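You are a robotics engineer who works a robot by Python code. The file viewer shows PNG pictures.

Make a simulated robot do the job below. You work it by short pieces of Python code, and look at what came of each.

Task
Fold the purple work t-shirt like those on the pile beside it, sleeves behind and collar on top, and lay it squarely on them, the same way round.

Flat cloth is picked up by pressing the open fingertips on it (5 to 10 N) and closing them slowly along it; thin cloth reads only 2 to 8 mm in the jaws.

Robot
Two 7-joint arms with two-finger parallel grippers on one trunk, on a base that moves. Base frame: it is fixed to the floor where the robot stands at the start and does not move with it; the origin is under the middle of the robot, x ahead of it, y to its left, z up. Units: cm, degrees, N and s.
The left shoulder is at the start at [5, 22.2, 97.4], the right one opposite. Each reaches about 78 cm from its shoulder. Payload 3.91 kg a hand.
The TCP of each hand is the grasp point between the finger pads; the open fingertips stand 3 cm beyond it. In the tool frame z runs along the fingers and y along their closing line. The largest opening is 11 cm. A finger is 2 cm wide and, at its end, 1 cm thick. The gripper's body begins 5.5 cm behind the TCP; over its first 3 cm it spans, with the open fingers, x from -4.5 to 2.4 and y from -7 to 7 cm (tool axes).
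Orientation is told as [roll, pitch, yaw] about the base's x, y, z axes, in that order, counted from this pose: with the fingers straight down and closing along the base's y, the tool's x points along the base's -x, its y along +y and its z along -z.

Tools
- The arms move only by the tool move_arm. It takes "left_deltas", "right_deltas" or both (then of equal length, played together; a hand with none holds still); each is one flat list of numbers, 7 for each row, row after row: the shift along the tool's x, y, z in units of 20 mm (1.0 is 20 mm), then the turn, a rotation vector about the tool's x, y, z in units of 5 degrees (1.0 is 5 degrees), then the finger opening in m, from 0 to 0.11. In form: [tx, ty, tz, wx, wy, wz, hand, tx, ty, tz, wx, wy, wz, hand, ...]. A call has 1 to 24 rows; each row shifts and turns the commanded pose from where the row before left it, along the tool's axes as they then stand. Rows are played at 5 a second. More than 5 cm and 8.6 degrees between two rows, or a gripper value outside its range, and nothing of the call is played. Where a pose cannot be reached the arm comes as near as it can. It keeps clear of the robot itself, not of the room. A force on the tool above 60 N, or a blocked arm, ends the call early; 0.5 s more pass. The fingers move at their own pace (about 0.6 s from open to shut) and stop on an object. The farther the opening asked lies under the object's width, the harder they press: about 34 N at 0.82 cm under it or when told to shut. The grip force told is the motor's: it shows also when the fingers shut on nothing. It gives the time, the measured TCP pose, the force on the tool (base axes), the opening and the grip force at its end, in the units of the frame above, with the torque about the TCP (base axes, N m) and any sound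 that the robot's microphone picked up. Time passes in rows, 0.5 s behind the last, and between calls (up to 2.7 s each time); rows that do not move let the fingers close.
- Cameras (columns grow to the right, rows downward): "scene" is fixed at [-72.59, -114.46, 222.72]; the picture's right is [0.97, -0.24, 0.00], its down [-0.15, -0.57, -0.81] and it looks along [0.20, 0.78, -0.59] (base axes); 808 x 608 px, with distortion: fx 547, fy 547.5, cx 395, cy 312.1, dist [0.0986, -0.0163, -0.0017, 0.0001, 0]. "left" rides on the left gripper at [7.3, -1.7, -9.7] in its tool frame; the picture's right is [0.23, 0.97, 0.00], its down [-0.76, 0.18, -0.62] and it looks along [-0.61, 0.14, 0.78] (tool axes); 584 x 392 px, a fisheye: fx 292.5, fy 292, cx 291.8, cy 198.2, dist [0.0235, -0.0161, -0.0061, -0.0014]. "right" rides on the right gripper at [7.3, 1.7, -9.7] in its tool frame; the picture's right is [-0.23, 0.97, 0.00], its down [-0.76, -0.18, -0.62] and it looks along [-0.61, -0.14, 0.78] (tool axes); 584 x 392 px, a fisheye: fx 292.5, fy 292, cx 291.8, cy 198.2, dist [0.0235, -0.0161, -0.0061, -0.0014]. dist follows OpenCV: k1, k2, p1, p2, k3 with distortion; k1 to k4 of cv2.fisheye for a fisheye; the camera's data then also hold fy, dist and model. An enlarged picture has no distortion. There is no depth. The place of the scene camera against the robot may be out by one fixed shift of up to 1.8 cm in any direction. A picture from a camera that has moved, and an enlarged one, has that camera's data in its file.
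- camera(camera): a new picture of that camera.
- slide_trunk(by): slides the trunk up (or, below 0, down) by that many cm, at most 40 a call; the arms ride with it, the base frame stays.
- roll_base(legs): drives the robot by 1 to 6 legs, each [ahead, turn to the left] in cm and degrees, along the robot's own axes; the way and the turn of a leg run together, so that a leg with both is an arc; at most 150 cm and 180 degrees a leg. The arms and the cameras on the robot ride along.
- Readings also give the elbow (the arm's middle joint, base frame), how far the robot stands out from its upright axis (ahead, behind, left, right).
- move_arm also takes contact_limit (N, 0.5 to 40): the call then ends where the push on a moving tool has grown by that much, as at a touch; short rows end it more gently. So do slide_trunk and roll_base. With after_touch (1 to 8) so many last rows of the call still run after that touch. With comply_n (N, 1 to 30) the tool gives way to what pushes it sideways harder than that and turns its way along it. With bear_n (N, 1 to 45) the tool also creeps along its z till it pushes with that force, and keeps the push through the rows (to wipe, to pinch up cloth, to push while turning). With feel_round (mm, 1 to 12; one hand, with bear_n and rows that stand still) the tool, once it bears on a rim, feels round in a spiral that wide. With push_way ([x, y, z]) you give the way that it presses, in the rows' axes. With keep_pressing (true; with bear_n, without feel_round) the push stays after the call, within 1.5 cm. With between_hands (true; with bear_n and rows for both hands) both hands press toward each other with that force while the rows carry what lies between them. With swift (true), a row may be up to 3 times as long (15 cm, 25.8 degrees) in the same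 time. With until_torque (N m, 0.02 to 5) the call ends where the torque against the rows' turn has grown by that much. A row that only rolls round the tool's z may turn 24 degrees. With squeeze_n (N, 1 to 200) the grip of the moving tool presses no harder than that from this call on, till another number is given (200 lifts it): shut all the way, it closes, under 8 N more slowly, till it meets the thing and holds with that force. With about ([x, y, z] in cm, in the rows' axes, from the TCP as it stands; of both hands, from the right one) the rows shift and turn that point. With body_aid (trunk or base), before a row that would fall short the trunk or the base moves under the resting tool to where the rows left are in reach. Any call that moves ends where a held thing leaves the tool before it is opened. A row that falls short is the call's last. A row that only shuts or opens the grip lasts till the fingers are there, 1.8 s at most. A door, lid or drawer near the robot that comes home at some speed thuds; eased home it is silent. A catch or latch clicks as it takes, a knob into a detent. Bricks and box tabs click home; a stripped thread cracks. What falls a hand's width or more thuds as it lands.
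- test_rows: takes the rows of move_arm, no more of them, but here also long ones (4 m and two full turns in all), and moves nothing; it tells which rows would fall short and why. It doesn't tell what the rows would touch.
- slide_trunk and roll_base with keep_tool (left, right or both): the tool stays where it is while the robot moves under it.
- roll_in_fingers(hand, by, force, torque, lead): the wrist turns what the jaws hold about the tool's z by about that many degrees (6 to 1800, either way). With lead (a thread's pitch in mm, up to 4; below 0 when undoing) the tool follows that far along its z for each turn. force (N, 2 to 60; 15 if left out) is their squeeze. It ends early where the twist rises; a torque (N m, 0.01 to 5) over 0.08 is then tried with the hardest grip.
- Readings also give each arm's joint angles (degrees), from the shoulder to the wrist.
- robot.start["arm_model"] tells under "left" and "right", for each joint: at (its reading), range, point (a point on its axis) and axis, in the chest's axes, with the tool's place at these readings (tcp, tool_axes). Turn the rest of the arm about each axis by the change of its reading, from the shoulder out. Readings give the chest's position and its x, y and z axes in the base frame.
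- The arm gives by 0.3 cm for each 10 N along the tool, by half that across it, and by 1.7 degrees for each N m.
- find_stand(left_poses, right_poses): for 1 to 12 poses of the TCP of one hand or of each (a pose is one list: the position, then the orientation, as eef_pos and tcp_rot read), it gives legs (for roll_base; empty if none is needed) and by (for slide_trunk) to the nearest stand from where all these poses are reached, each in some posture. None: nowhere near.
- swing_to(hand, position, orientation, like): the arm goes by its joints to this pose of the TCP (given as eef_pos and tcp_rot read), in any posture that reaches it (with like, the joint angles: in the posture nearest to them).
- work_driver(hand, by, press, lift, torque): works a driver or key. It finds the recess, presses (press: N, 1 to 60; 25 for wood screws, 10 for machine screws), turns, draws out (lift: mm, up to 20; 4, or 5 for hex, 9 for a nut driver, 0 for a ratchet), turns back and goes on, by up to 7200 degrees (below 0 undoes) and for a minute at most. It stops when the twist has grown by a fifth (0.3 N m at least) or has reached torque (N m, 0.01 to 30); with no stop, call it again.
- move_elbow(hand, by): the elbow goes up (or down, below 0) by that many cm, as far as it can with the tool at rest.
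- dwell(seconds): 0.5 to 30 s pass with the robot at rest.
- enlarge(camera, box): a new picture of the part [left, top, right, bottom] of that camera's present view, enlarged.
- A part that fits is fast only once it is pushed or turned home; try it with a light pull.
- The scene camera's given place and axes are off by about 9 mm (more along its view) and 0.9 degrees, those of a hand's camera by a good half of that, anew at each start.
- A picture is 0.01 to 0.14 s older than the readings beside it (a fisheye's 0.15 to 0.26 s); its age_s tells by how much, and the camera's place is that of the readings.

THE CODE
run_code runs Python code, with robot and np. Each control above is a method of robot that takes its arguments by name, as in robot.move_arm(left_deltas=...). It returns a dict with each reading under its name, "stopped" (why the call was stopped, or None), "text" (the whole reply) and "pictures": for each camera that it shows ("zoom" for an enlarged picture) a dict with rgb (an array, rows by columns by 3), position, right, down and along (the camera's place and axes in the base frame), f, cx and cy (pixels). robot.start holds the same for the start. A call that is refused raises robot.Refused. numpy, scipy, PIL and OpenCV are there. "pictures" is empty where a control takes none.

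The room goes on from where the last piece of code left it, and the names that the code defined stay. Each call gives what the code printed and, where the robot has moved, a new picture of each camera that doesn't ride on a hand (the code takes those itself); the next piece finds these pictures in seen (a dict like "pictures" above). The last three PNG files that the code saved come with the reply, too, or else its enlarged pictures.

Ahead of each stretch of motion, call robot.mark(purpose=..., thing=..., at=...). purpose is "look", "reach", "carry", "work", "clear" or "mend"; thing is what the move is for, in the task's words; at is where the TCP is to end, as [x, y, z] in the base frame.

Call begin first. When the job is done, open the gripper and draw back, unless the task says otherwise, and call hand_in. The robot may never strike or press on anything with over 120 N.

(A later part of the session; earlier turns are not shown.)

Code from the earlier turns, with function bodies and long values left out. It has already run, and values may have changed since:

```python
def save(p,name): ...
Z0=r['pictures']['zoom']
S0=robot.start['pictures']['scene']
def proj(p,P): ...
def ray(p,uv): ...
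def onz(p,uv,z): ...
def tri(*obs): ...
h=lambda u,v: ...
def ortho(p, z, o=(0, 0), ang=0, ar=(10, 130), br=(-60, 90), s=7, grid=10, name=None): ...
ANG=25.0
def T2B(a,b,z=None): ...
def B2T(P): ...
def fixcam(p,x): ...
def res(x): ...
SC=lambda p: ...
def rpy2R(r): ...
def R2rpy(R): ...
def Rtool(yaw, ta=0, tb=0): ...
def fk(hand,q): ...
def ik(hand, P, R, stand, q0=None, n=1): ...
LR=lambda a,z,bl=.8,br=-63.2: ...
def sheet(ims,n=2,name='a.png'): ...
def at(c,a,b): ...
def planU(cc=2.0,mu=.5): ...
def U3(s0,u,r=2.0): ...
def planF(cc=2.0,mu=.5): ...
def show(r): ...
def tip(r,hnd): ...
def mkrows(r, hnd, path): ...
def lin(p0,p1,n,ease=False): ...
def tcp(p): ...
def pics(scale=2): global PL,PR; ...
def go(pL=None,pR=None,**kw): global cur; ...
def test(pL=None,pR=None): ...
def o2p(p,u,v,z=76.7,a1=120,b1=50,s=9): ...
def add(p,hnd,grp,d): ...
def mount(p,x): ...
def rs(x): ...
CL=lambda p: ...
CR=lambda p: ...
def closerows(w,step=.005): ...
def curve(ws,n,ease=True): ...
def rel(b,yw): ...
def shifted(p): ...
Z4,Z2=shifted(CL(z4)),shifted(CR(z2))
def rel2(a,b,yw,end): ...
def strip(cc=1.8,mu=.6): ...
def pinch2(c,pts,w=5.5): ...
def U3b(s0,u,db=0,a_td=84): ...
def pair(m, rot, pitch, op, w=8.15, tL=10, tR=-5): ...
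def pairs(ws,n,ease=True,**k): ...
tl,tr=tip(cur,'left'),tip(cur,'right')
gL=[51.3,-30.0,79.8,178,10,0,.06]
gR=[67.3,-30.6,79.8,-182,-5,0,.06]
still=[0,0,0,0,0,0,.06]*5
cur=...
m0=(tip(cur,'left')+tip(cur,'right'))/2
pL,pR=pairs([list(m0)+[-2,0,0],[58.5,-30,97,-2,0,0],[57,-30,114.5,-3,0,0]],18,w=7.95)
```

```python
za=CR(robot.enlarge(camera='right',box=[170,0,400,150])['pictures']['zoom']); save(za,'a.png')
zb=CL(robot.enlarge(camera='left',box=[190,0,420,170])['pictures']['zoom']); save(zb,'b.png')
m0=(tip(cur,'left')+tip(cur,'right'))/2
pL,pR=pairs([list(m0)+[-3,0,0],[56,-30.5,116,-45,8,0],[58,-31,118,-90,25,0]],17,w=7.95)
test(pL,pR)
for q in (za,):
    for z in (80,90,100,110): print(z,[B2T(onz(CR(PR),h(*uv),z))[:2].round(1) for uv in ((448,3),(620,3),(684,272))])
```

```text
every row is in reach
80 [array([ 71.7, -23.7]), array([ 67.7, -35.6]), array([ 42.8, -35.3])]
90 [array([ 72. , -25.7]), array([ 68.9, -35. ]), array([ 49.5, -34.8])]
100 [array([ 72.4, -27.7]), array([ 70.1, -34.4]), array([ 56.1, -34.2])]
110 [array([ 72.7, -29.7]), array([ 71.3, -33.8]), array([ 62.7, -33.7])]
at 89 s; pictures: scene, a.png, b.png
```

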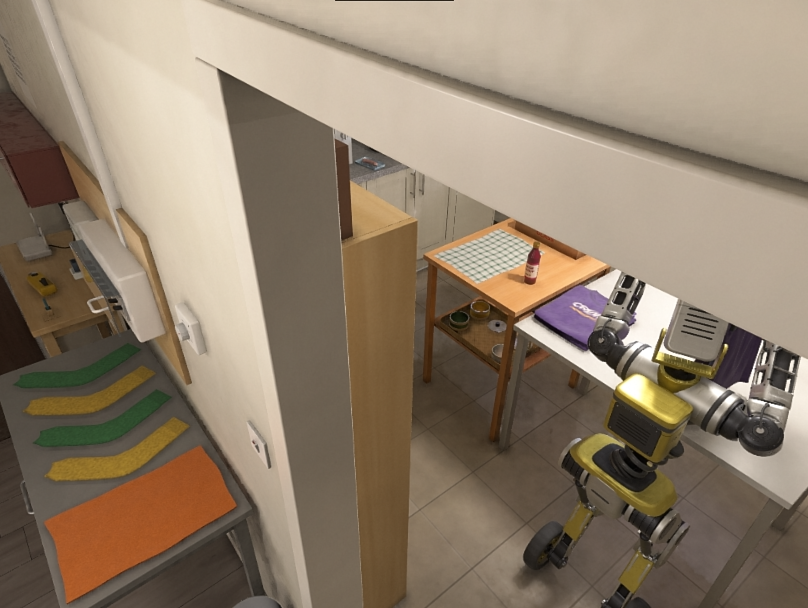

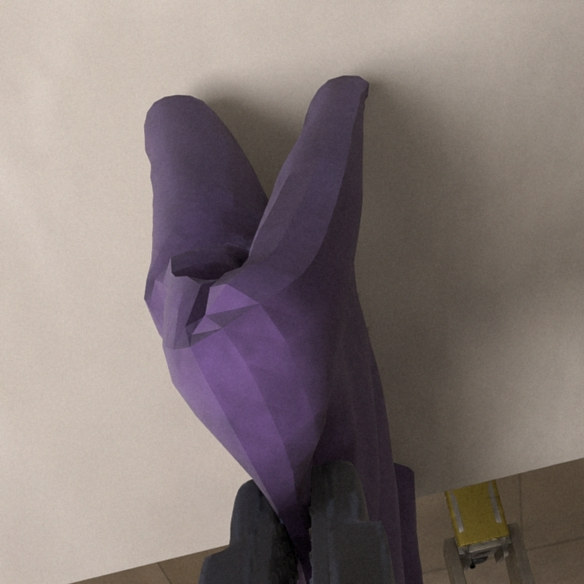

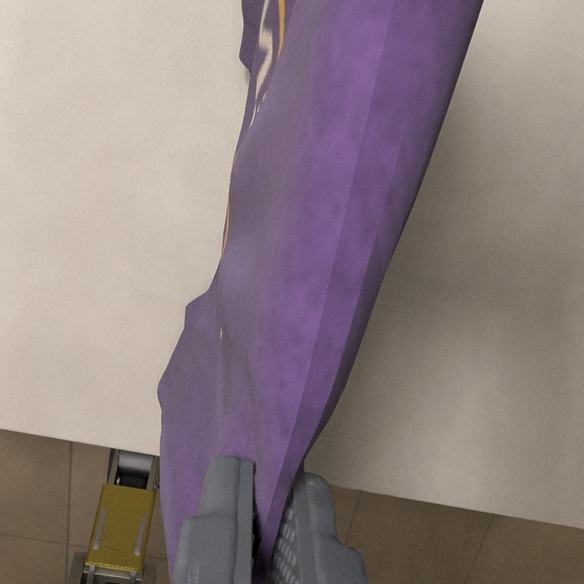

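```python
robot.mark(purpose='carry',thing='purple work t-shirt',at=tcp(pL[-1]))
go(pL,pR); pics()
zs=SC(robot.enlarge(camera='scene',box=[640,270,808,450])['pictures']['zoom']); save(zs,'a.png')
```

```text
stopped: None t 92.9
left tip T [ 58.04 -23.   117.96] rpy [-25.2, 9.3, 110.9] F [-2.1 -1.6 -1.7] open 0.76 grip 28.2 q [131.4, 32.4, -81.5, 96.0, -69.8, 96.1, -22.0] elbow [ 41.   6. 125.]
right tip T [ 58.12 -38.92 118.05] rpy [-24.7, -4.6, 116.9] F [ 0.8 -0.5  0. ] open 0.62 grip 34.2 q [157.3, 25.2, -116.1, 93.6, -49.6, 79.8, 147.1] elbow [ 33. -64. 132.]
base T [ 16.7 -30.9] -0.4 chest [ 16.4 -30.9 107.4] out [43.0, 29.0, 43.0, 40.0]
at 94 s; pictures: scene, l.png, r.png, a.png
```

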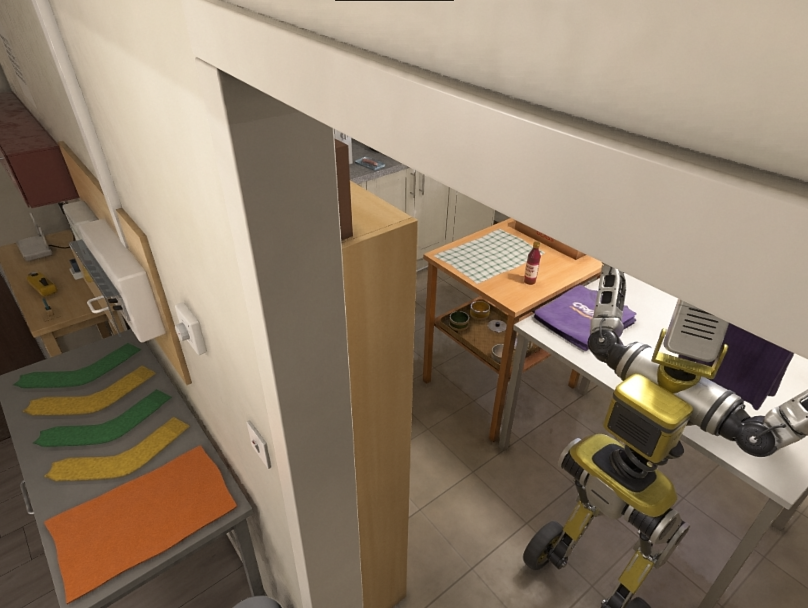

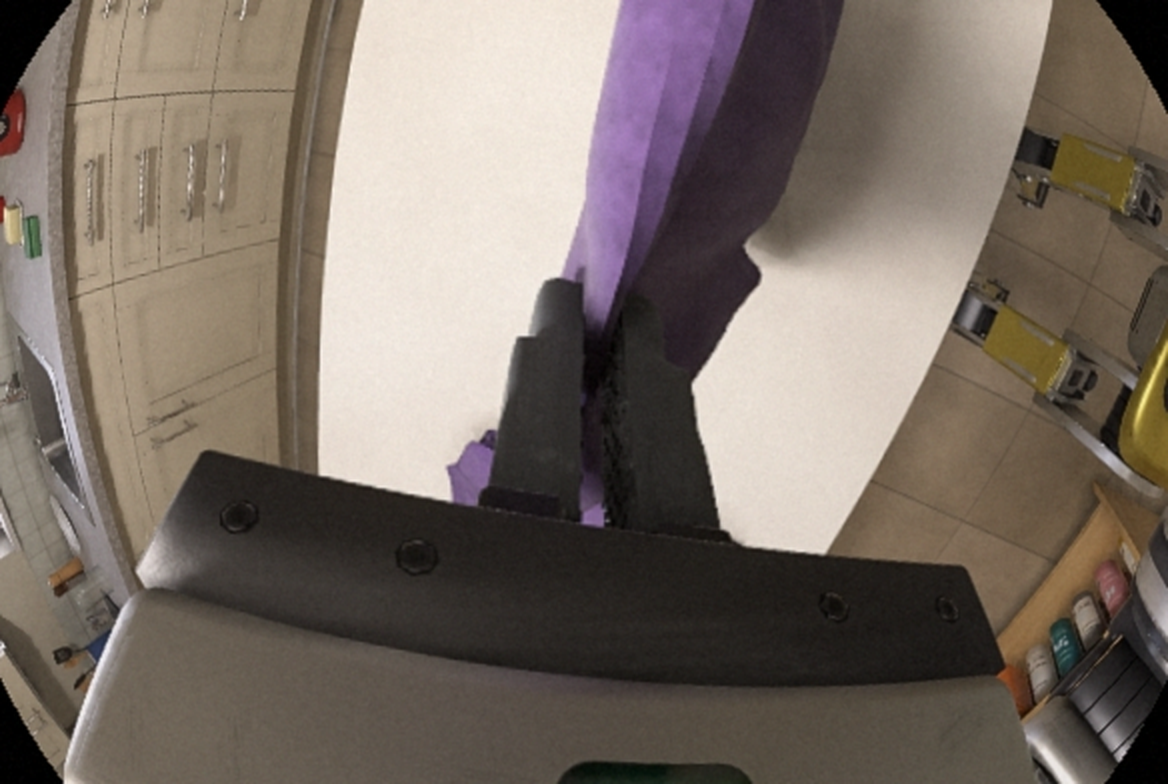

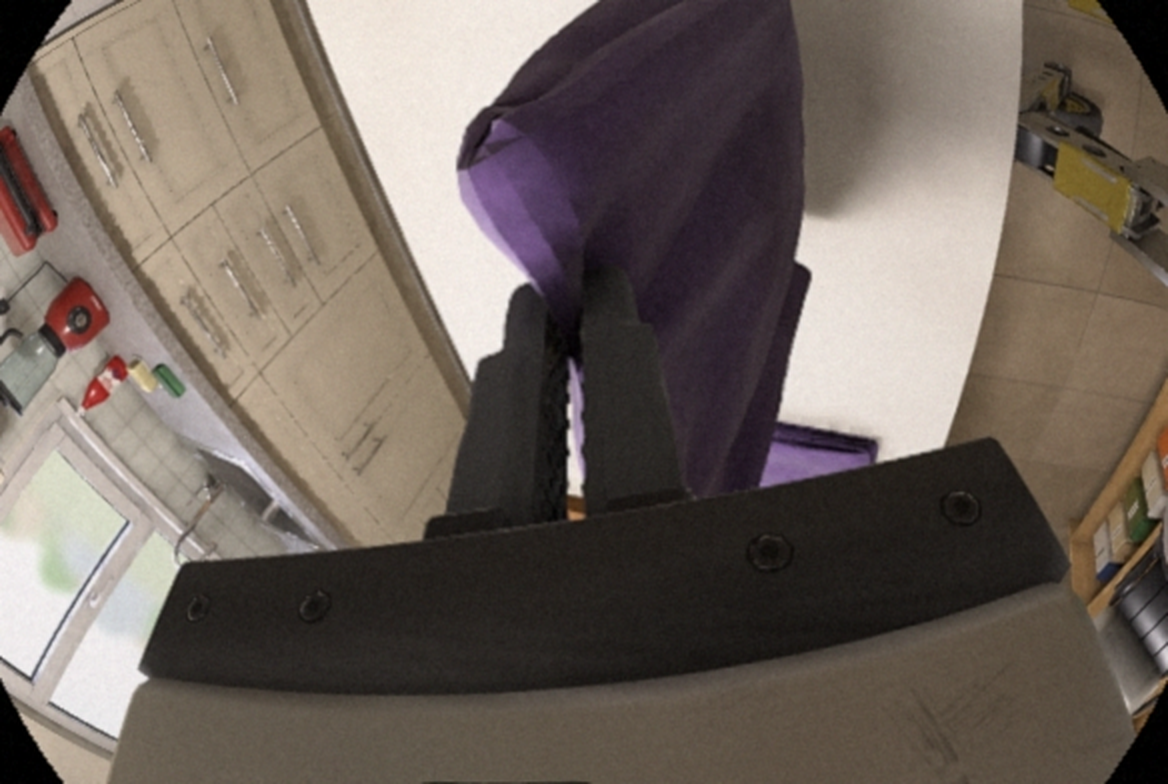

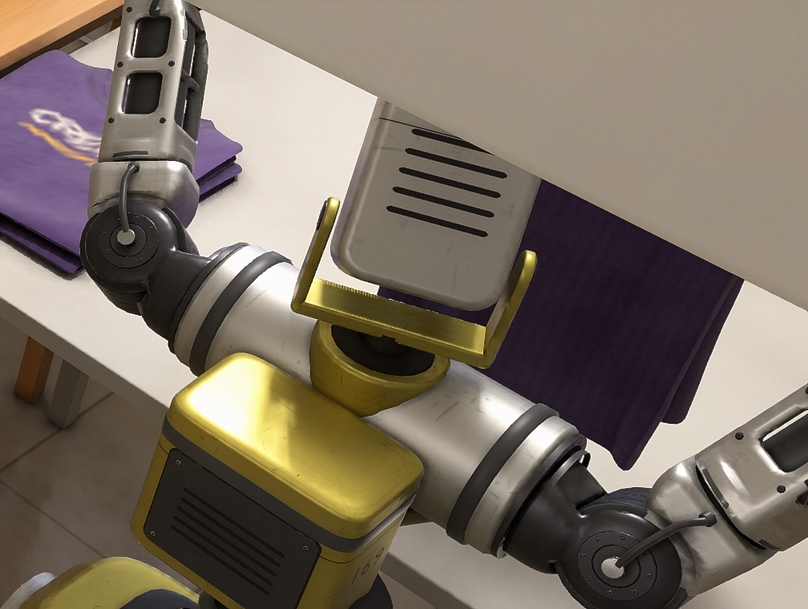

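```python
za=CR(robot.enlarge(camera='right',box=[220,0,450,150])['pictures']['zoom']); save(za,'a.png')
def ona(p,uv,a):
    d=B2T(ray(p,uv)); o=B2T(p['position']); return o+d*(a-o[0])/d[0]
for a in (53,55,58,61,63): print(a,[ona(zs,uv,a).round(1) for uv in ((627,470),(683,423),(742,281),(379,288))])
print('hem left corner',B2T(tri((CR(PR),h(809,270)),(CL(PL),h(761,275)))[0]),tri((CR(PR),h(809,270)),(CL(PL),h(761,275)))[1])
qL=cur['left_joint angles']; qR=cur['right_joint angles']
for st in [(17,18,0,107.4),(19,16,0,107.4),(19,16,5,107.4),(20,16,0,112)]:
    for m,pt in [((85,23.7,118),45),((82,23.7,115),40),((66,23.7,98),30),((50,23.7,84),30),((50,23.7,84),15)]:
        l,r_=pair(m,-90,pt,0,w=7.95)
        eL,q1=ik('left',np.array(tcp(l)),Rtool(*l[3:6]),st,qL,1); eR,q2=ik('right',np.array(tcp(r_)),Rtool(*r_[3:6]),st,qR,1)
        print(st,m,pt,round(eL,1),q1.round(0),round(eR,1),q2.round(0))
```

```text
53 [array([ 53. , -45.4,  88.8]), array([ 53. , -47.4,  96.8]), array([ 53. , -45.9, 113.2]), array([ 53. , -18.6,  93.1])]
55 [array([ 55. , -45.1,  87.2]), array([ 55. , -47.1,  95.3]), array([ 55. , -45.6, 111.9]), array([ 55. , -18. ,  91.5])]
58 [array([ 58. , -44.6,  84.8]), array([ 58. , -46.7,  93. ]), array([ 58. , -45.1, 109.9]), array([ 58. , -17. ,  89.2])]
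61 [array([ 61. , -44.1,  82.4]), array([ 61. , -46.2,  90.8]), array([ 61. , -44.7, 108. ]), array([ 61. , -16. ,  86.8])]
63 [array([ 63. , -43.8,  80.8]), array([ 63. , -45.9,  89.3]), array([ 63. , -44.3, 106.6]), array([ 63. , -15.4,  85.3])]
hem left corner [ 55.50794138 -19.41896417  86.5203621 ] [0.09566651624945288, 0.0956665162494636]
(17, 18, 0, 107.4) (85, 23.7, 118) 45 0.0 [119.  20. -91.  51. -89.  70. -60.] 0.0 [ 128.   -4. -123.   34.  -61.   64.  124.]
(17, 18, 0, 107.4) (82, 23.7, 115) 40 0.0 [118.  25. -91.  62. -88.  74. -54.] 0.0 [ 131.    1. -123.   49.  -62.   64.  131.]
(17, 18, 0, 107.4) (66, 23.7, 98) 30 0.0 [110.  48. -95. 115. -97.  72. -23.] 0.0 [ 144.    9. -134.  105.  -71.   43.  169.]
(17, 18, 0, 107.4) (50, 23.7, 84) 30 4.0 [  66.   52.  -76.  141. -125.   87.   -8.] 4.8 [ 162.  -20. -144.  133.  -41.    4.  169.]
(17, 18, 0, 107.4) (50, 23.7, 84) 15 0.2 [  94.   56. -101.  141. -108.   73.   -3.] 0.8 [ 156.  -20. -144.  128.  -40.    9.  169.]
(19, 16, 0, 107.4) (85, 23.7, 118) 45 0.0 [120.  27. -91.  61. -89.  71. -58.] 0.0 [ 132.   -4. -123.   42.  -62.   63.  130.]
(19, 16, 0, 107.4) (82, 23.7, 115) 40 0.0 [119.  31. -91.  70. -89.  75. -53.] 0.0 [ 134.    0. -123.   54.  -62.   63.  136.]
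(19, 16, 0, 107.4) (66, 23.7, 98) 30 0.0 [111.  54. -95. 120. -97.  73. -23.] 0.0 [ 150.    1. -137.  107.  -62.   37.  169.]
(19, 16, 0, 107.4) (50, 23.7, 84) 30 5.8 [  61.   57.  -70.  141. -120.   86.  -14.] 5.3 [ 163.  -20. -141.  133.  -39.    4.  169.]
(19, 16, 0, 107.4) (50, 23.7, 84) 15 1.9 [  78.   61.  -83.  141. -106.   81.  -11.] 0.8 [ 156.  -20. -141.  129.  -38.    9.  169.]
(19, 16, 5, 107.4) (85, 23.7, 118) 45 0.0 [119.  18. -90.  52. -87.  70. -62.] 0.0 [ 135.    4. -125.   52.  -65.   62.  135.]
(19, 16, 5, 107.4) (82, 23.7, 115) 40 0.0 [118.  23. -90.  63. -87.  73. -56.] 0.0 [ 137.    7. -125.   62.  -65.   63.  140.]
(19, 16, 5, 107.4) (66, 23.7, 98) 30 0.0 [110.  46. -95. 116. -96.  71. -25.] 0.0 [ 155.    1. -144.  111.  -58.   33.  169.]
(19, 16, 5, 107.4) (50, 23.7, 84) 30 4.3 [  65.   53.  -74.  141. -123.   85.  -13.] 5.2 [ 165.  -20. -143.  137.  -35.    2.  169.]
(19, 16, 5, 107.4) (50, 23.7, 84) 15 0.5 [  91.   55.  -97.  141. -107.   74.   -8.] 0.7 [ 158.  -20. -144.  133.  -35.    6.  169.]
(20, 16, 0, 112) (85, 23.7, 118) 45 0.0 [117.  32. -92.  73. -93.  68. -51.] 0.0 [ 133.    1. -125.   57.  -67.   56.  140.]
(20, 16, 0, 112) (82, 23.7, 115) 40 0.0 [116.  36. -92.  80. -92.  71. -47.] 0.0 [ 134.    3. -125.   66.  -67.   57.  144.]
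(20, 16, 0, 112) (66, 23.7, 98) 30 0.0 [ 106.   55.  -98.  125. -105.   69.  -19.] 0.7 [ 151.   -7. -144.  109.  -57.   26.  169.]
(20, 16, 0, 112) (50, 23.7, 84) 30 5.5 [  45.   58.  -69.  141. -137.   81.  -16.] 7.7 [ 153.  -20. -144.  130.  -43.    4.  169.]
(20, 16, 0, 112) (50, 23.7, 84) 15 2.0 [  67.   61.  -85.  141. -118.   78.  -11.] 3.1 [ 147.  -20. -144.  126.  -42.    8.  169.]
at 94 s; pictures: a.png
```

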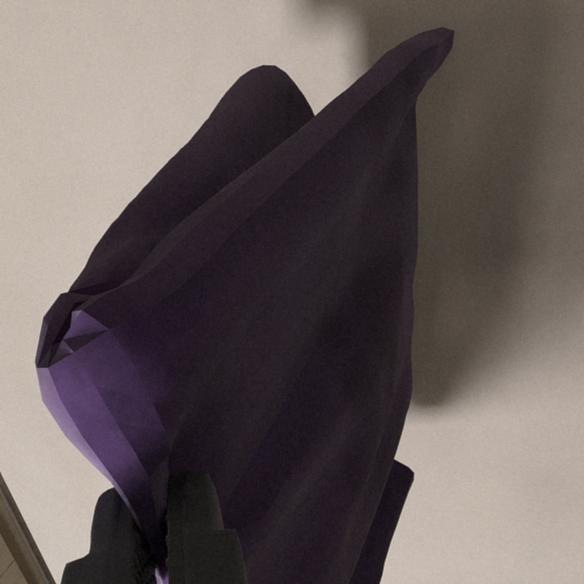

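```python
print('knee R',B2T(tri((CR(PR),h(1018,138)),(CL(PL),h(1018,152)))[0]),tri((CR(PR),h(1018,138)),(CL(PL),h(1018,152)))[1])
for z in (36,42,48): print('knee L',z,B2T(onz(CL(PL),h(955,303),z)).round(1),'R',B2T(onz(CL(PL),h(1018,152),z)).round(1))
print('leg',B2T(onz(Z2,(199,298),0)).round(1),B2T(onz(Z2,(197,288),0)).round(1),'scene',B2T(onz(SC(S0 if False else seen['scene']),(505,448),0)).round(1),B2T(onz(SC(seen['scene']),(493,439),0)).round(1))
X,e=tri((Z4,(515,35)),(SC(Z0),(172,163))); print('trolley',B2T(X),e)
LAY=[((87,23.7,116),50),((84,23.7,111.5),45),((74,23.7,102.5),35),((62,23.7,92.5),25),((49.6,23.7,83.5),15)]
for st in [(a,b,hd,107.4) for a in (12,14,16) for b in (19,23) for hd in (0,-8)]:
    out=[];q1,q2=qL,qR
    for m,pt in LAY:
        l,r_=pair(m,-90,pt,0,w=7.95)
        eL,q1=ik('left',np.array(tcp(l)),Rtool(*l[3:6]),st,q1,1); eR,q2=ik('right',np.array(tcp(r_)),Rtool(*r_[3:6]),st,q2,1)
        out.append((round(eL,1),round(eR,1)))
    print(st,[tuple(map(float,o)) for o in out],q1.round(0),q2.round(0))
```

```text
knee R [ 41.78254427 -34.60928844  92.7186565 ] [0.3273470666017149, 0.3273470666016954]
knee L 36 [ 26.  -17.6  36. ] R [ 24.7 -44.3  36. ]
knee L 42 [ 27.8 -18.3  42. ] R [ 26.5 -43.3  42. ]
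knee L 48 [ 29.5 -18.9  48. ] R [ 28.4 -42.3  48. ]
leg [43.  34.3  0. ] [40.2 34.4  0. ] scene [39.9 34.2  0. ] [39.2 41.8  0. ]
trolley [37.91428544 42.47147388 79.55714715] [1.0011045363056992, 1.001104536305707]
(12, 19, 0, 107.4) [(0.0, 1.2), (0.0, 0.0), (0.0, 0.0), (0.0, 0.0), (0.0, 1.8)] [ 103.   50. -111.  131. -105.   64.   -6.] [ 140.   -3. -144.  118.  -58.   26.  169.]
(12, 19, -8, 107.4) [(0.0, 3.5), (0.0, 1.5), (0.0, 0.0), (0.0, 0.0), (0.0, 0.0)] [ 102.   62. -111.  138. -108.   68.   -4.] [ 142.  -14. -143.  115.  -56.   18.  169.]
(12, 23, 0, 107.4) [(0.1, 0.5), (0.0, 0.0), (0.0, 0.0), (0.0, 0.0), (0.0, 2.3)] [ 104.   40. -112.  129. -105.   63.    1.] [ 136.   10. -144.  121.  -69.   31.  169.]
(12, 23, -8, 107.4) [(0.0, 2.8), (0.0, 0.7), (0.0, 0.0), (0.0, 0.0), (0.0, 0.6)] [ 102.   52. -111.  136. -109.   68.    5.] [ 139.   -4. -144.  118.  -65.   23.  169.]
(14, 19, 0, 107.4) [(0.0, 0.0), (0.0, 0.0), (0.0, 0.0), (0.0, 0.0), (0.0, 2.1)] [ 102.   51. -110.  136. -107.   66.   -3.] [ 144.   -7. -144.  121.  -53.   22.  169.]
(14, 19, -8, 107.4) [(0.0, 2.1), (0.0, 0.1), (0.0, 0.0), (0.0, 0.0), (0.5, 0.0)] [  94.   63. -102.  141. -109.   72.   -3.] [ 146.  -17. -143.  119.  -52.   14.  169.]
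(14, 23, 0, 107.4) [(0.0, 0.0), (0.0, 0.0), (0.0, 0.0), (0.0, 0.0), (0.0, 2.8)] [ 103.   41. -110.  133. -107.   66.    5.] [ 139.    9. -144.  124.  -66.   30.  169.]
(14, 23, -8, 107.4) [(0.0, 1.3), (0.0, 0.0), (0.0, 0.0), (0.0, 0.0), (0.0, 1.0)] [ 102.   52. -110.  140. -110.   69.    9.] [ 142.   -5. -144.  121.  -62.   21.  169.]
(16, 19, 0, 107.4) [(0.0, 0.0), (0.0, 0.0), (0.0, 0.0), (0.0, 0.0), (0.0, 1.9)] [ 101.   52. -110.  140. -109.   67.    1.] [ 154.  -18. -144.  127.  -42.   12.  169.]
(16, 19, -8, 107.4) [(0.0, 0.8), (0.0, 0.0), (0.0, 0.0), (0.0, 0.0), (1.9, 0.0)] [  80.   63.  -87.  141. -108.   80.   -5.] [ 150.  -20. -143.  123.  -48.   10.  169.]
(16, 23, 0, 107.4) [(0.0, 0.0), (0.0, 0.0), (0.0, 0.0), (0.0, 0.1), (0.0, 3.3)] [ 102.   41. -109.  137. -109.   67.    9.] [ 142.    6. -144.  127.  -63.   28.  169.]
(16, 23, -8, 107.4) [(0.0, 0.0), (0.0, 0.0), (0.0, 0.0), (0.0, 0.0), (1.0, 1.3)] [  90.   52.  -97.  141. -110.   78.    8.] [ 146.   -9. -144.  125.  -58.   17.  169.]
at 94 s; pictures: none, as the robot has not moved
```

```python
def laypath(ws,n,**k):
    return pairs([list(m)+[-90,pt,0] for m,pt in ws],n,False,w=7.95,**k)
m0=(tip(cur,'left')+tip(cur,'right'))/2
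for sa,sb in [(10,19),(10,23),(12,21),(14,21),(12,26)]:
  for pe in (20,8):
    d=np.array([16.7-sa,-30.9-sb,0])
    W=[((87,23.7,116),62),((84,23.7,111.5),55),((74,23.7,102.5),40),((62,23.7,92.5),25),((49.6,23.7,83.5),pe)]
    a1,b1=laypath([(m0,25),(np.array(W[0][0])+d,W[0][1])],6)
    a2,b2=laypath([(np.array(m)+d,pt) for m,pt in W],18)
    print(sa,sb,pe,end=': '); t=robot.test_rows(left_deltas=mkrows(cur,'left',a1+a2),right_deltas=mkrows(cur,'right',b1+b2))['text']; print([x[:150] for x in t.split('\n')])
```

```text
10 19 20: ['every row is in reach']
10 19 8: ['every row is in reach']
10 23 20: ['every row is in reach']
10 23 8: ['every row is in reach']
12 21 20: ['every row is in reach']
12 21 8: ['every row is in reach']
14 21 20: ['every row is in reach']
14 21 8: ['every row is in reach']
12 26 20: ['every row is in reach']
12 26 8: ['every row is in reach']
at 94 s; pictures: scene
```

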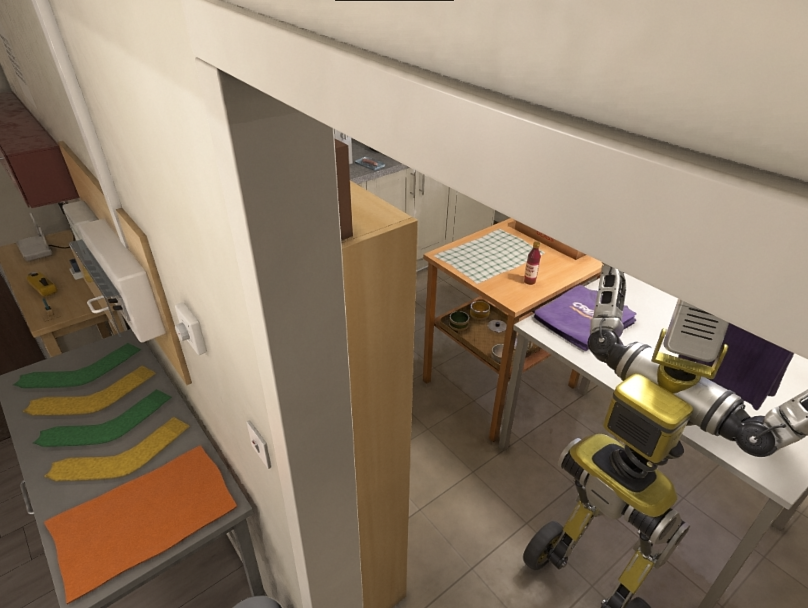

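```python
robot.mark(purpose='carry',thing='purple work t-shirt',at=tcp([54.3,30,118,90,25,-10]))
cur=robot.roll_base(legs=[[0,94.4],[53,0],[0,-94]]); show(cur); pics()
zs=SC(robot.enlarge(camera='scene',box=[500,220,700,400])['pictures']['zoom']); save(zs,'a.png')
```

```text
stopped: None t 105.4
left tip T [ 54.06  29.9  117.91] rpy [-25.1, 9.2, 111.5] F [-1.8 -0.9 -0.5] open 0.72 grip 27.3 q [131.3, 32.3, -81.4, 96.1, -69.8, 96.1, -22.0] elbow [ 37.  58. 125.]
right tip T [ 54.35  14.03 118.05] rpy [-25.1, -4.6, 117.6] F [ 0.5 -2.8  0.1] open 0.6 grip 33.6 q [157.5, 25.3, -116.1, 94.1, -49.9, 79.6, 147.4] elbow [ 29. -12. 133.]
base T [12.9 21.3] 0.7 chest [ 12.6  21.6 107.4] out [43.0, 29.0, 43.0, 40.0]
at 106 s; pictures: scene, l.png, r.png, a.png
```

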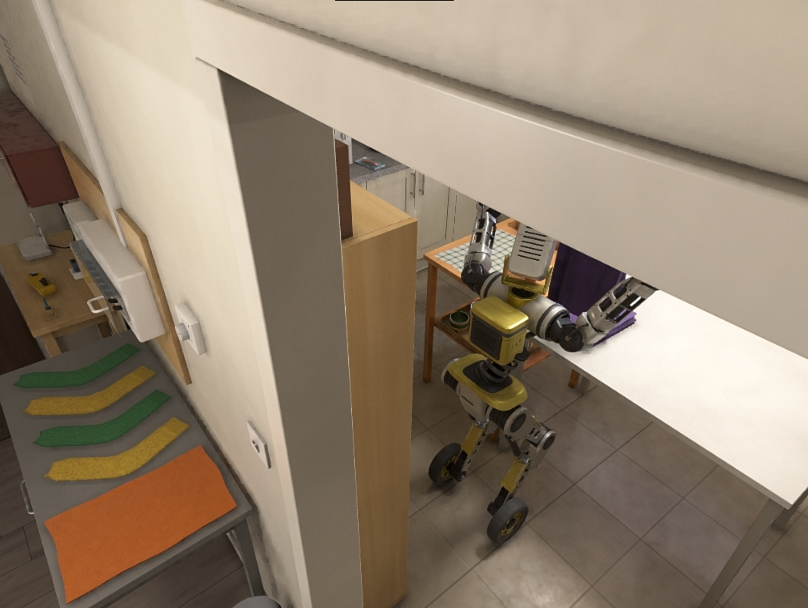

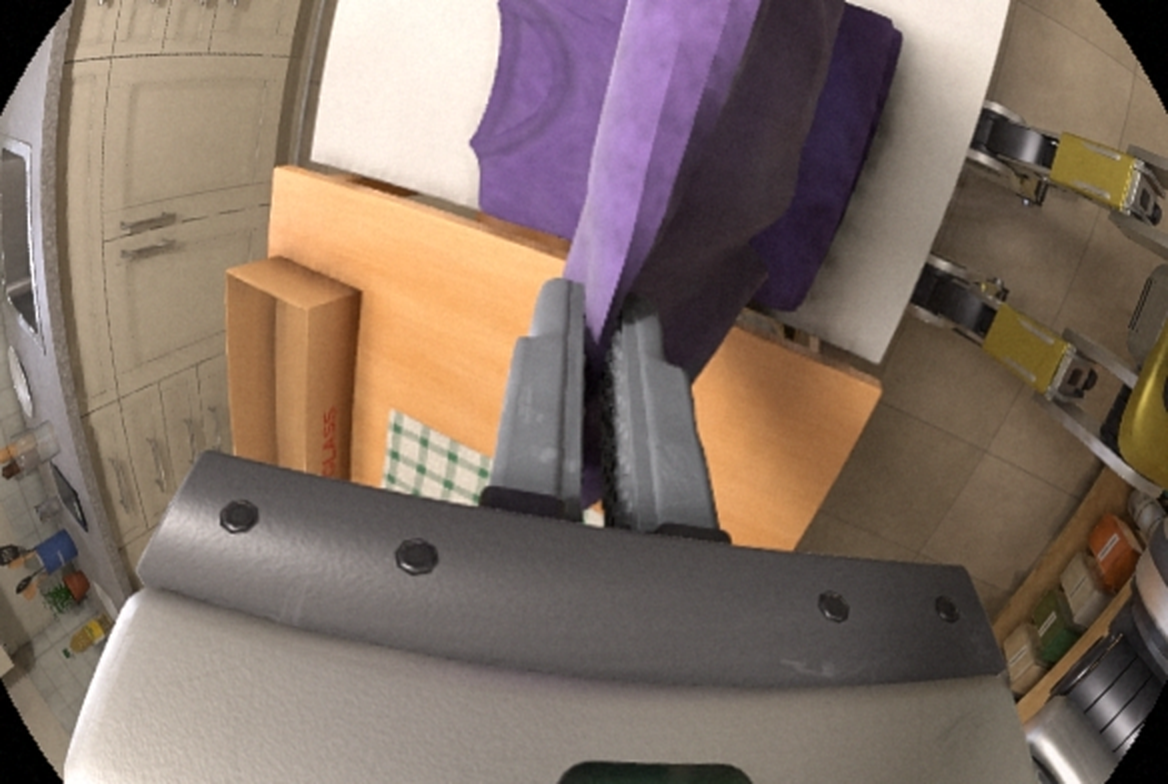

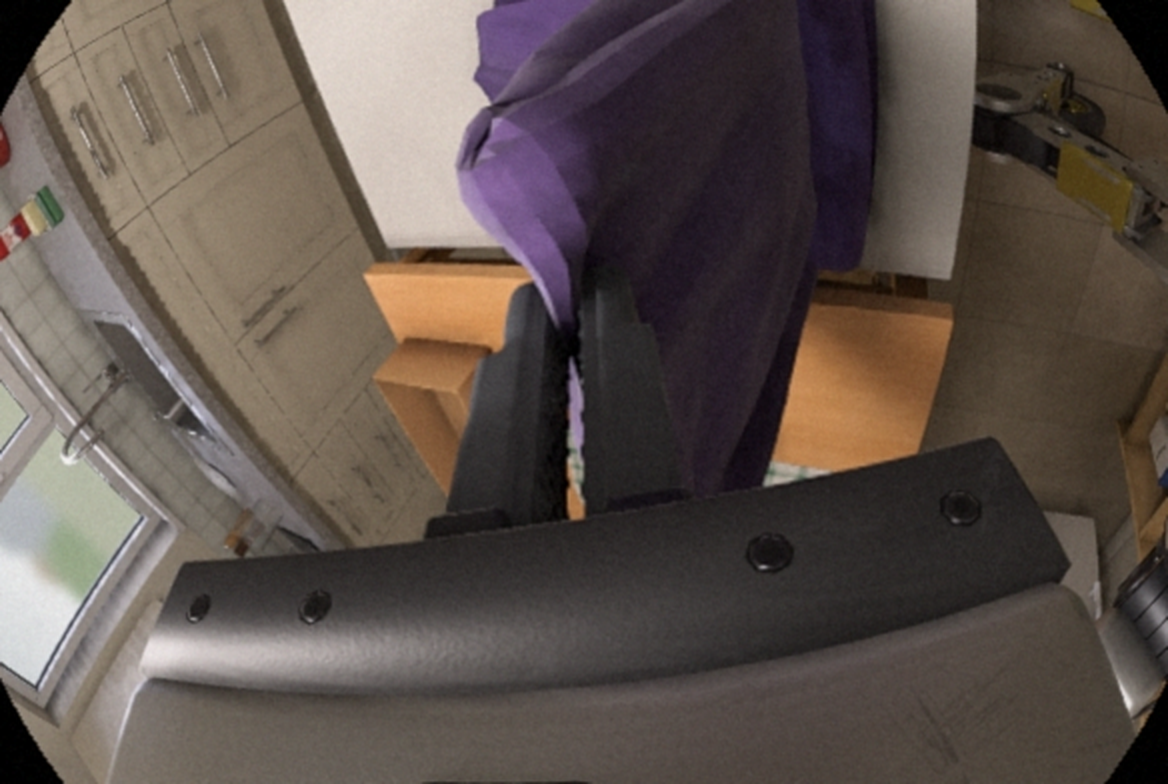

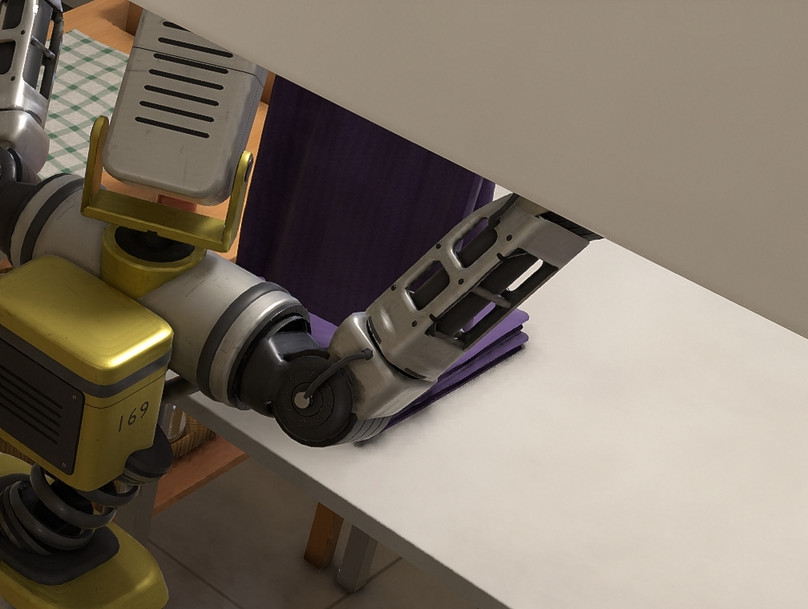

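```python
za=CL(robot.enlarge(camera='left',box=[200,0,480,190])['pictures']['zoom']); zb=CR(robot.enlarge(camera='right',box=[200,0,500,170])['pictures']['zoom'])
sheet([ortho(za,81.2,ang=ANG,ar=(35,90),br=(0,45),s=12,grid=5),ortho(zb,81.2,ang=ANG,ar=(35,90),br=(0,45),s=12,grid=5)],2,'a.png')
X,e=tri((CL(PL),h(881,379)),(CR(PR),h(952,319))); print('trolley corner',B2T(X),e)
X,e=tri((CL(PL),h(879,363)),(CR(PR),h(950,278))); print('table corner',B2T(X),e)
print('collar tip',B2T(onz(CL(PL),h(470,145),80.5)))
```

```text
trolley corner [38.99947376 38.07084835 84.75790455] [0.3157763420393351, 0.3157763420393321]
table corner [38.28083725 38.84340765 77.15922244] [0.12609761338150172, 0.12609761338149364]
collar tip [82.31734358 31.20541043 80.5       ]
at 106 s; pictures: a.png
```

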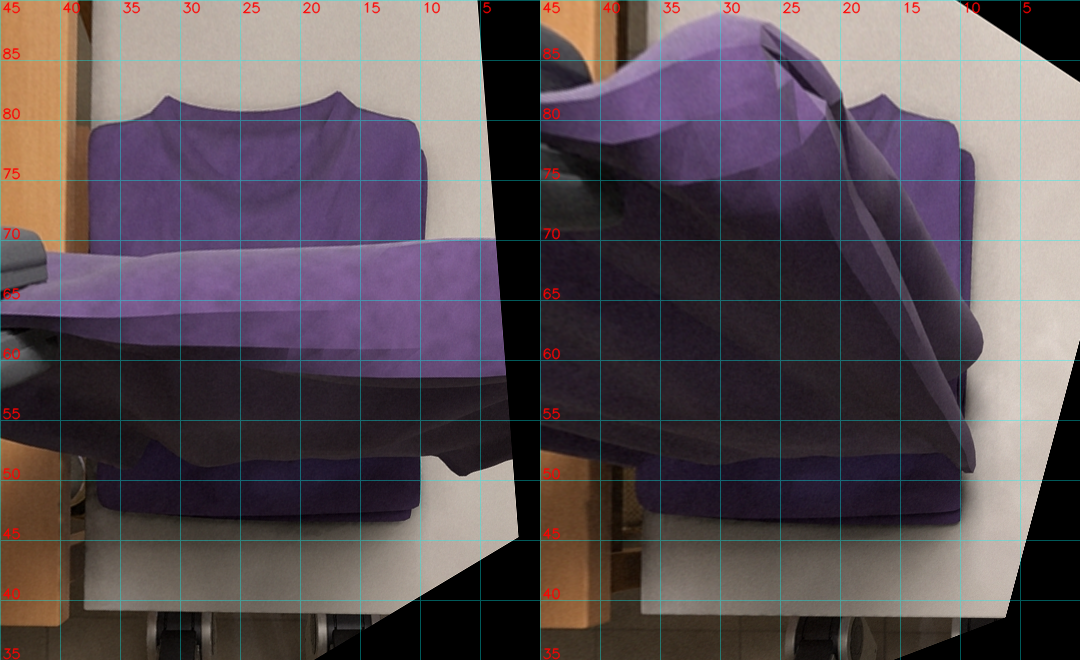

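```python
m0=(tip(cur,'left')+tip(cur,'right'))/2
pL,pR=pairs([list(m0)+[-89.3,25,0],[72,22.8,118.3,-90,42,0],[83,23.1,117.5,-90,55,0],[86.3,23.1,115.5,-90,58,0]],18,w=7.95)
if test(pL,pR):
    robot.mark(purpose='carry',thing='purple work t-shirt',at=tcp(pL[-1]))
    go(pL,pR); pics()
    zs=SC(robot.enlarge(camera='scene',box=[540,230,680,360])['pictures']['zoom']); save(zs,'a.png')
```

```text
every row is in reach
stopped: None t 111.2
left tip T [ 86.26  30.96 115.47] rpy [-58.3, 5.1, 106.3] F [-2.4  0.3 -2.2] open 0.7 grip 26.3 q [111.8, 14.0, -91.1, 49.0, -102.3, 53.7, -54.7] elbow [ 45.  49. 118.]
right tip T [ 86.32  15.15 115.51] rpy [-58.1, -2.7, 119.3] F [ 1.7 -2.1 -0.5] open 0.6 grip 33.6 q [125.3, 4.5, -126.4, 46.5, -76.5, 44.0, 133.2] elbow [ 43.  -1. 124.]
base T [12.9 21.3] 0.7 chest [ 12.6  21.6 107.3] out [75.0, 29.0, 34.0, 30.0]
at 112 s; pictures: scene, l.png, r.png, a.png
```

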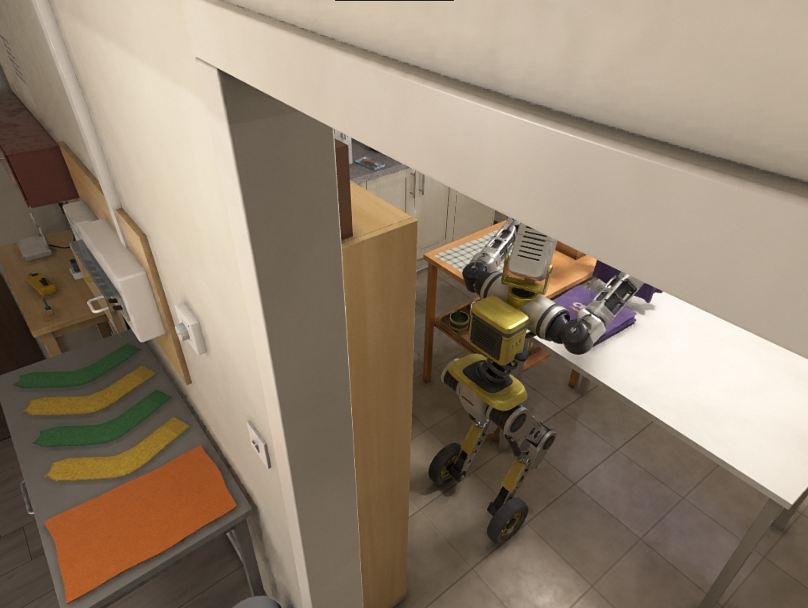

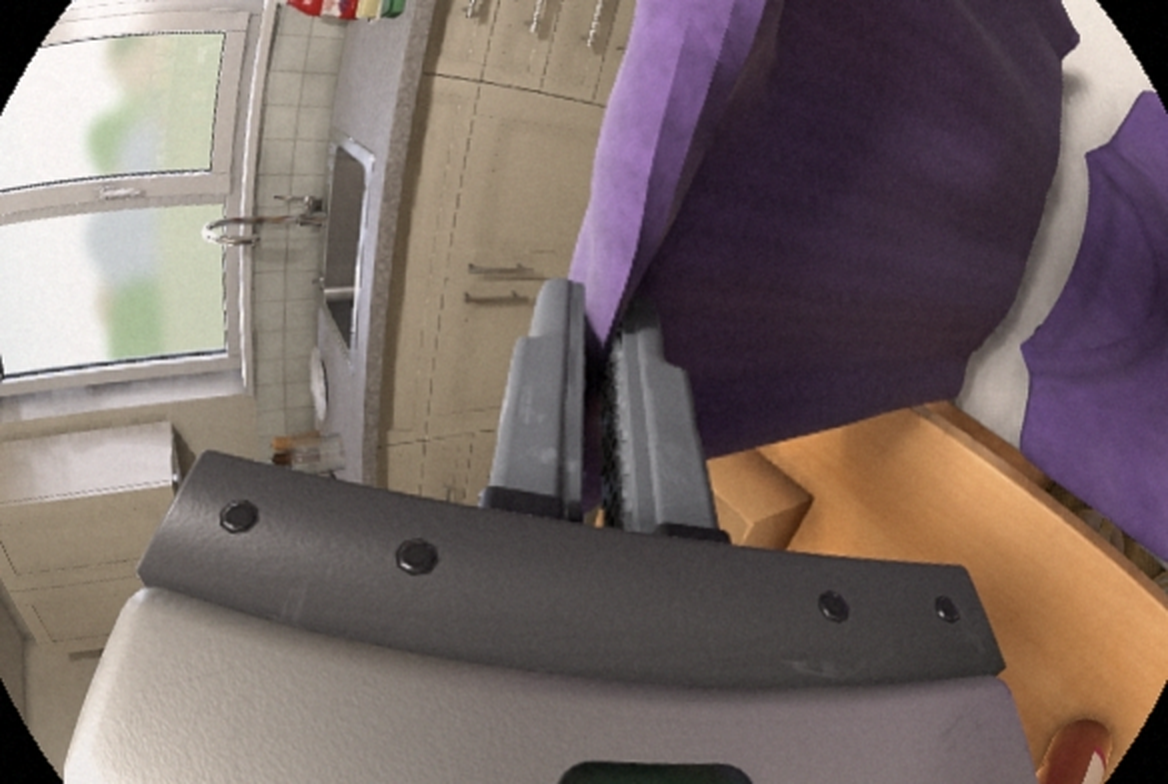

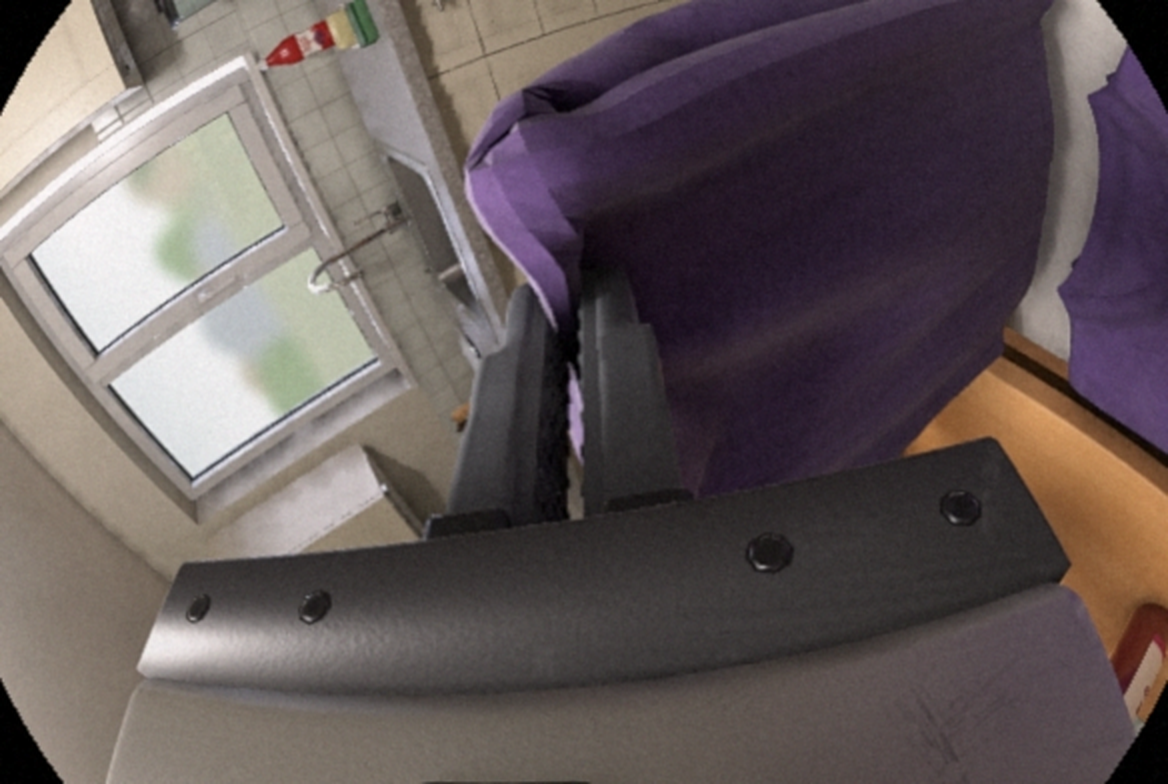

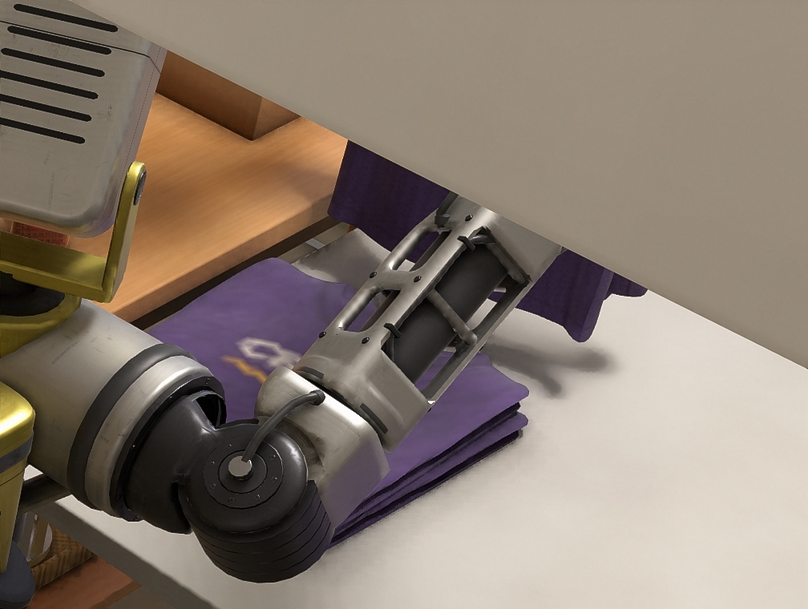

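```python
X,e=tri((zs,(329,214)),(CL(PL),h(957,398)),(CR(PR),h(1003,345))); print('hem L',B2T(X).round(1),e)
X,e=tri((CL(PL),h(957,398)),(CR(PR),h(1003,345))); print('hem L',B2T(X).round(1),e)
X,e=tri((zs,(582,341)),(CL(PL),h(1078,42))); print('hem R',B2T(X).round(1),e)
za=CL(robot.enlarge(camera='left',box=[400,130,560,270])['pictures']['zoom']); save(za,'a.png')
zb=CR(robot.enlarge(camera='right',box=[430,100,570,240])['pictures']['zoom']); save(zb,'b.png')
for uv in ((921,416),(1166,612)): print('trolley top edge',B2T(onz(CL(PL),h(*uv),84.8)).round(1))
```

```text
hem L [84.9 36.5 83.6] [0.6611733079350491, 0.09088517126896418, 0.6116834100240165]
hem L [85.2 36.8 82.3] [0.06342290398740515, 0.06342290398740656]
hem R [84.8 10.1 84.4] [0.2203885698956994, 0.22038856989572259]
trolley top edge [86.3 38.6 84.8]
trolley top edge [63.5 39.1 84.8]
at 112 s; pictures: a.png, b.png
```

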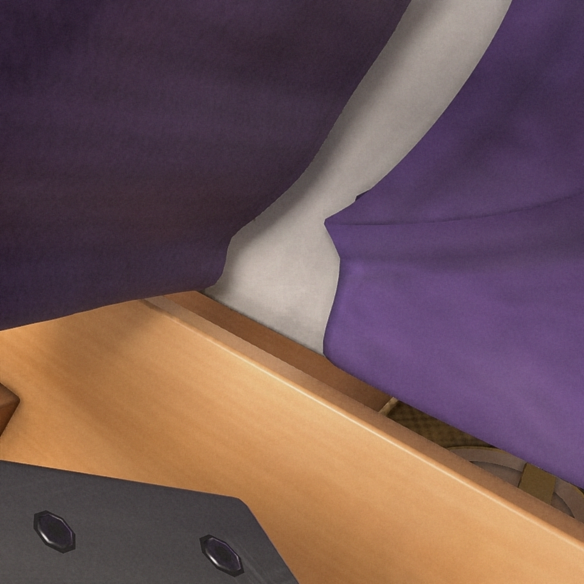

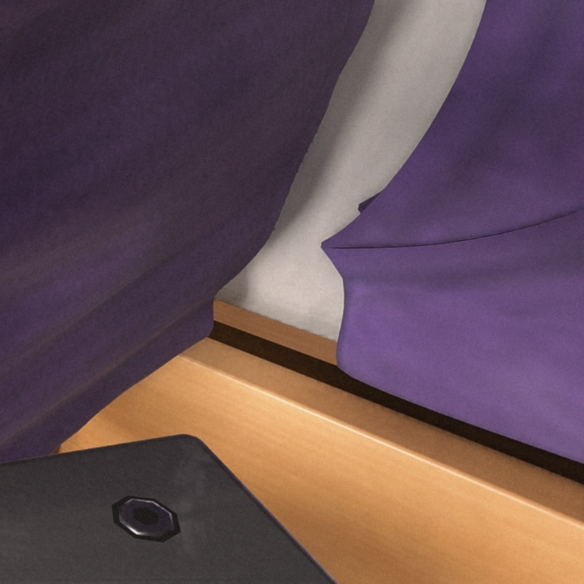

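```python
m0=(tip(cur,'left')+tip(cur,'right'))/2
pL,pR=pairs([list(m0)+[-90,58,0],[84.3,23.0,111.3,-90,55,0],[75,23.1,103,-90,44,0],[62,23.3,92,-90,30,0],[51.3,23.5,84.2,-90,22,0]],24,w=7.95)
if test(pL,pR):
    robot.mark(purpose='carry',thing='purple work t-shirt',at=tcp(pL[-1]))
    go(pL,pR); pics()
    zs=SC(robot.enlarge(camera='scene',box=[540,230,680,360])['pictures']['zoom']); save(zs,'a.png')
```

```text
every row is in reach
stopped: None t 118.3
left tip T [51.28 31.33 84.18] rpy [-22.2, 9.5, 111.6] F [-1.1  0.2  0. ] open 0.68 grip 25.9 q [98.2, 43.7, -105.7, 132.3, -115.1, 68.4, 2.4] elbow [ 40.  63. 110.]
right tip T [51.26 15.58 84.17] rpy [-22.1, -4.7, 116.9] F [ 1.6 -1.1  0. ] open 0.58 grip 33.6 q [59.4, 29.4, -66.1, 128.5, -129.9, 105.3, 172.5] elbow [ 42. -13.  94.]
base T [12.9 21.3] 0.7 chest [ 12.6  21.6 107.3] out [41.0, 29.0, 48.0, 42.0]
at 120 s; pictures: scene, l.png, r.png, a.png
```

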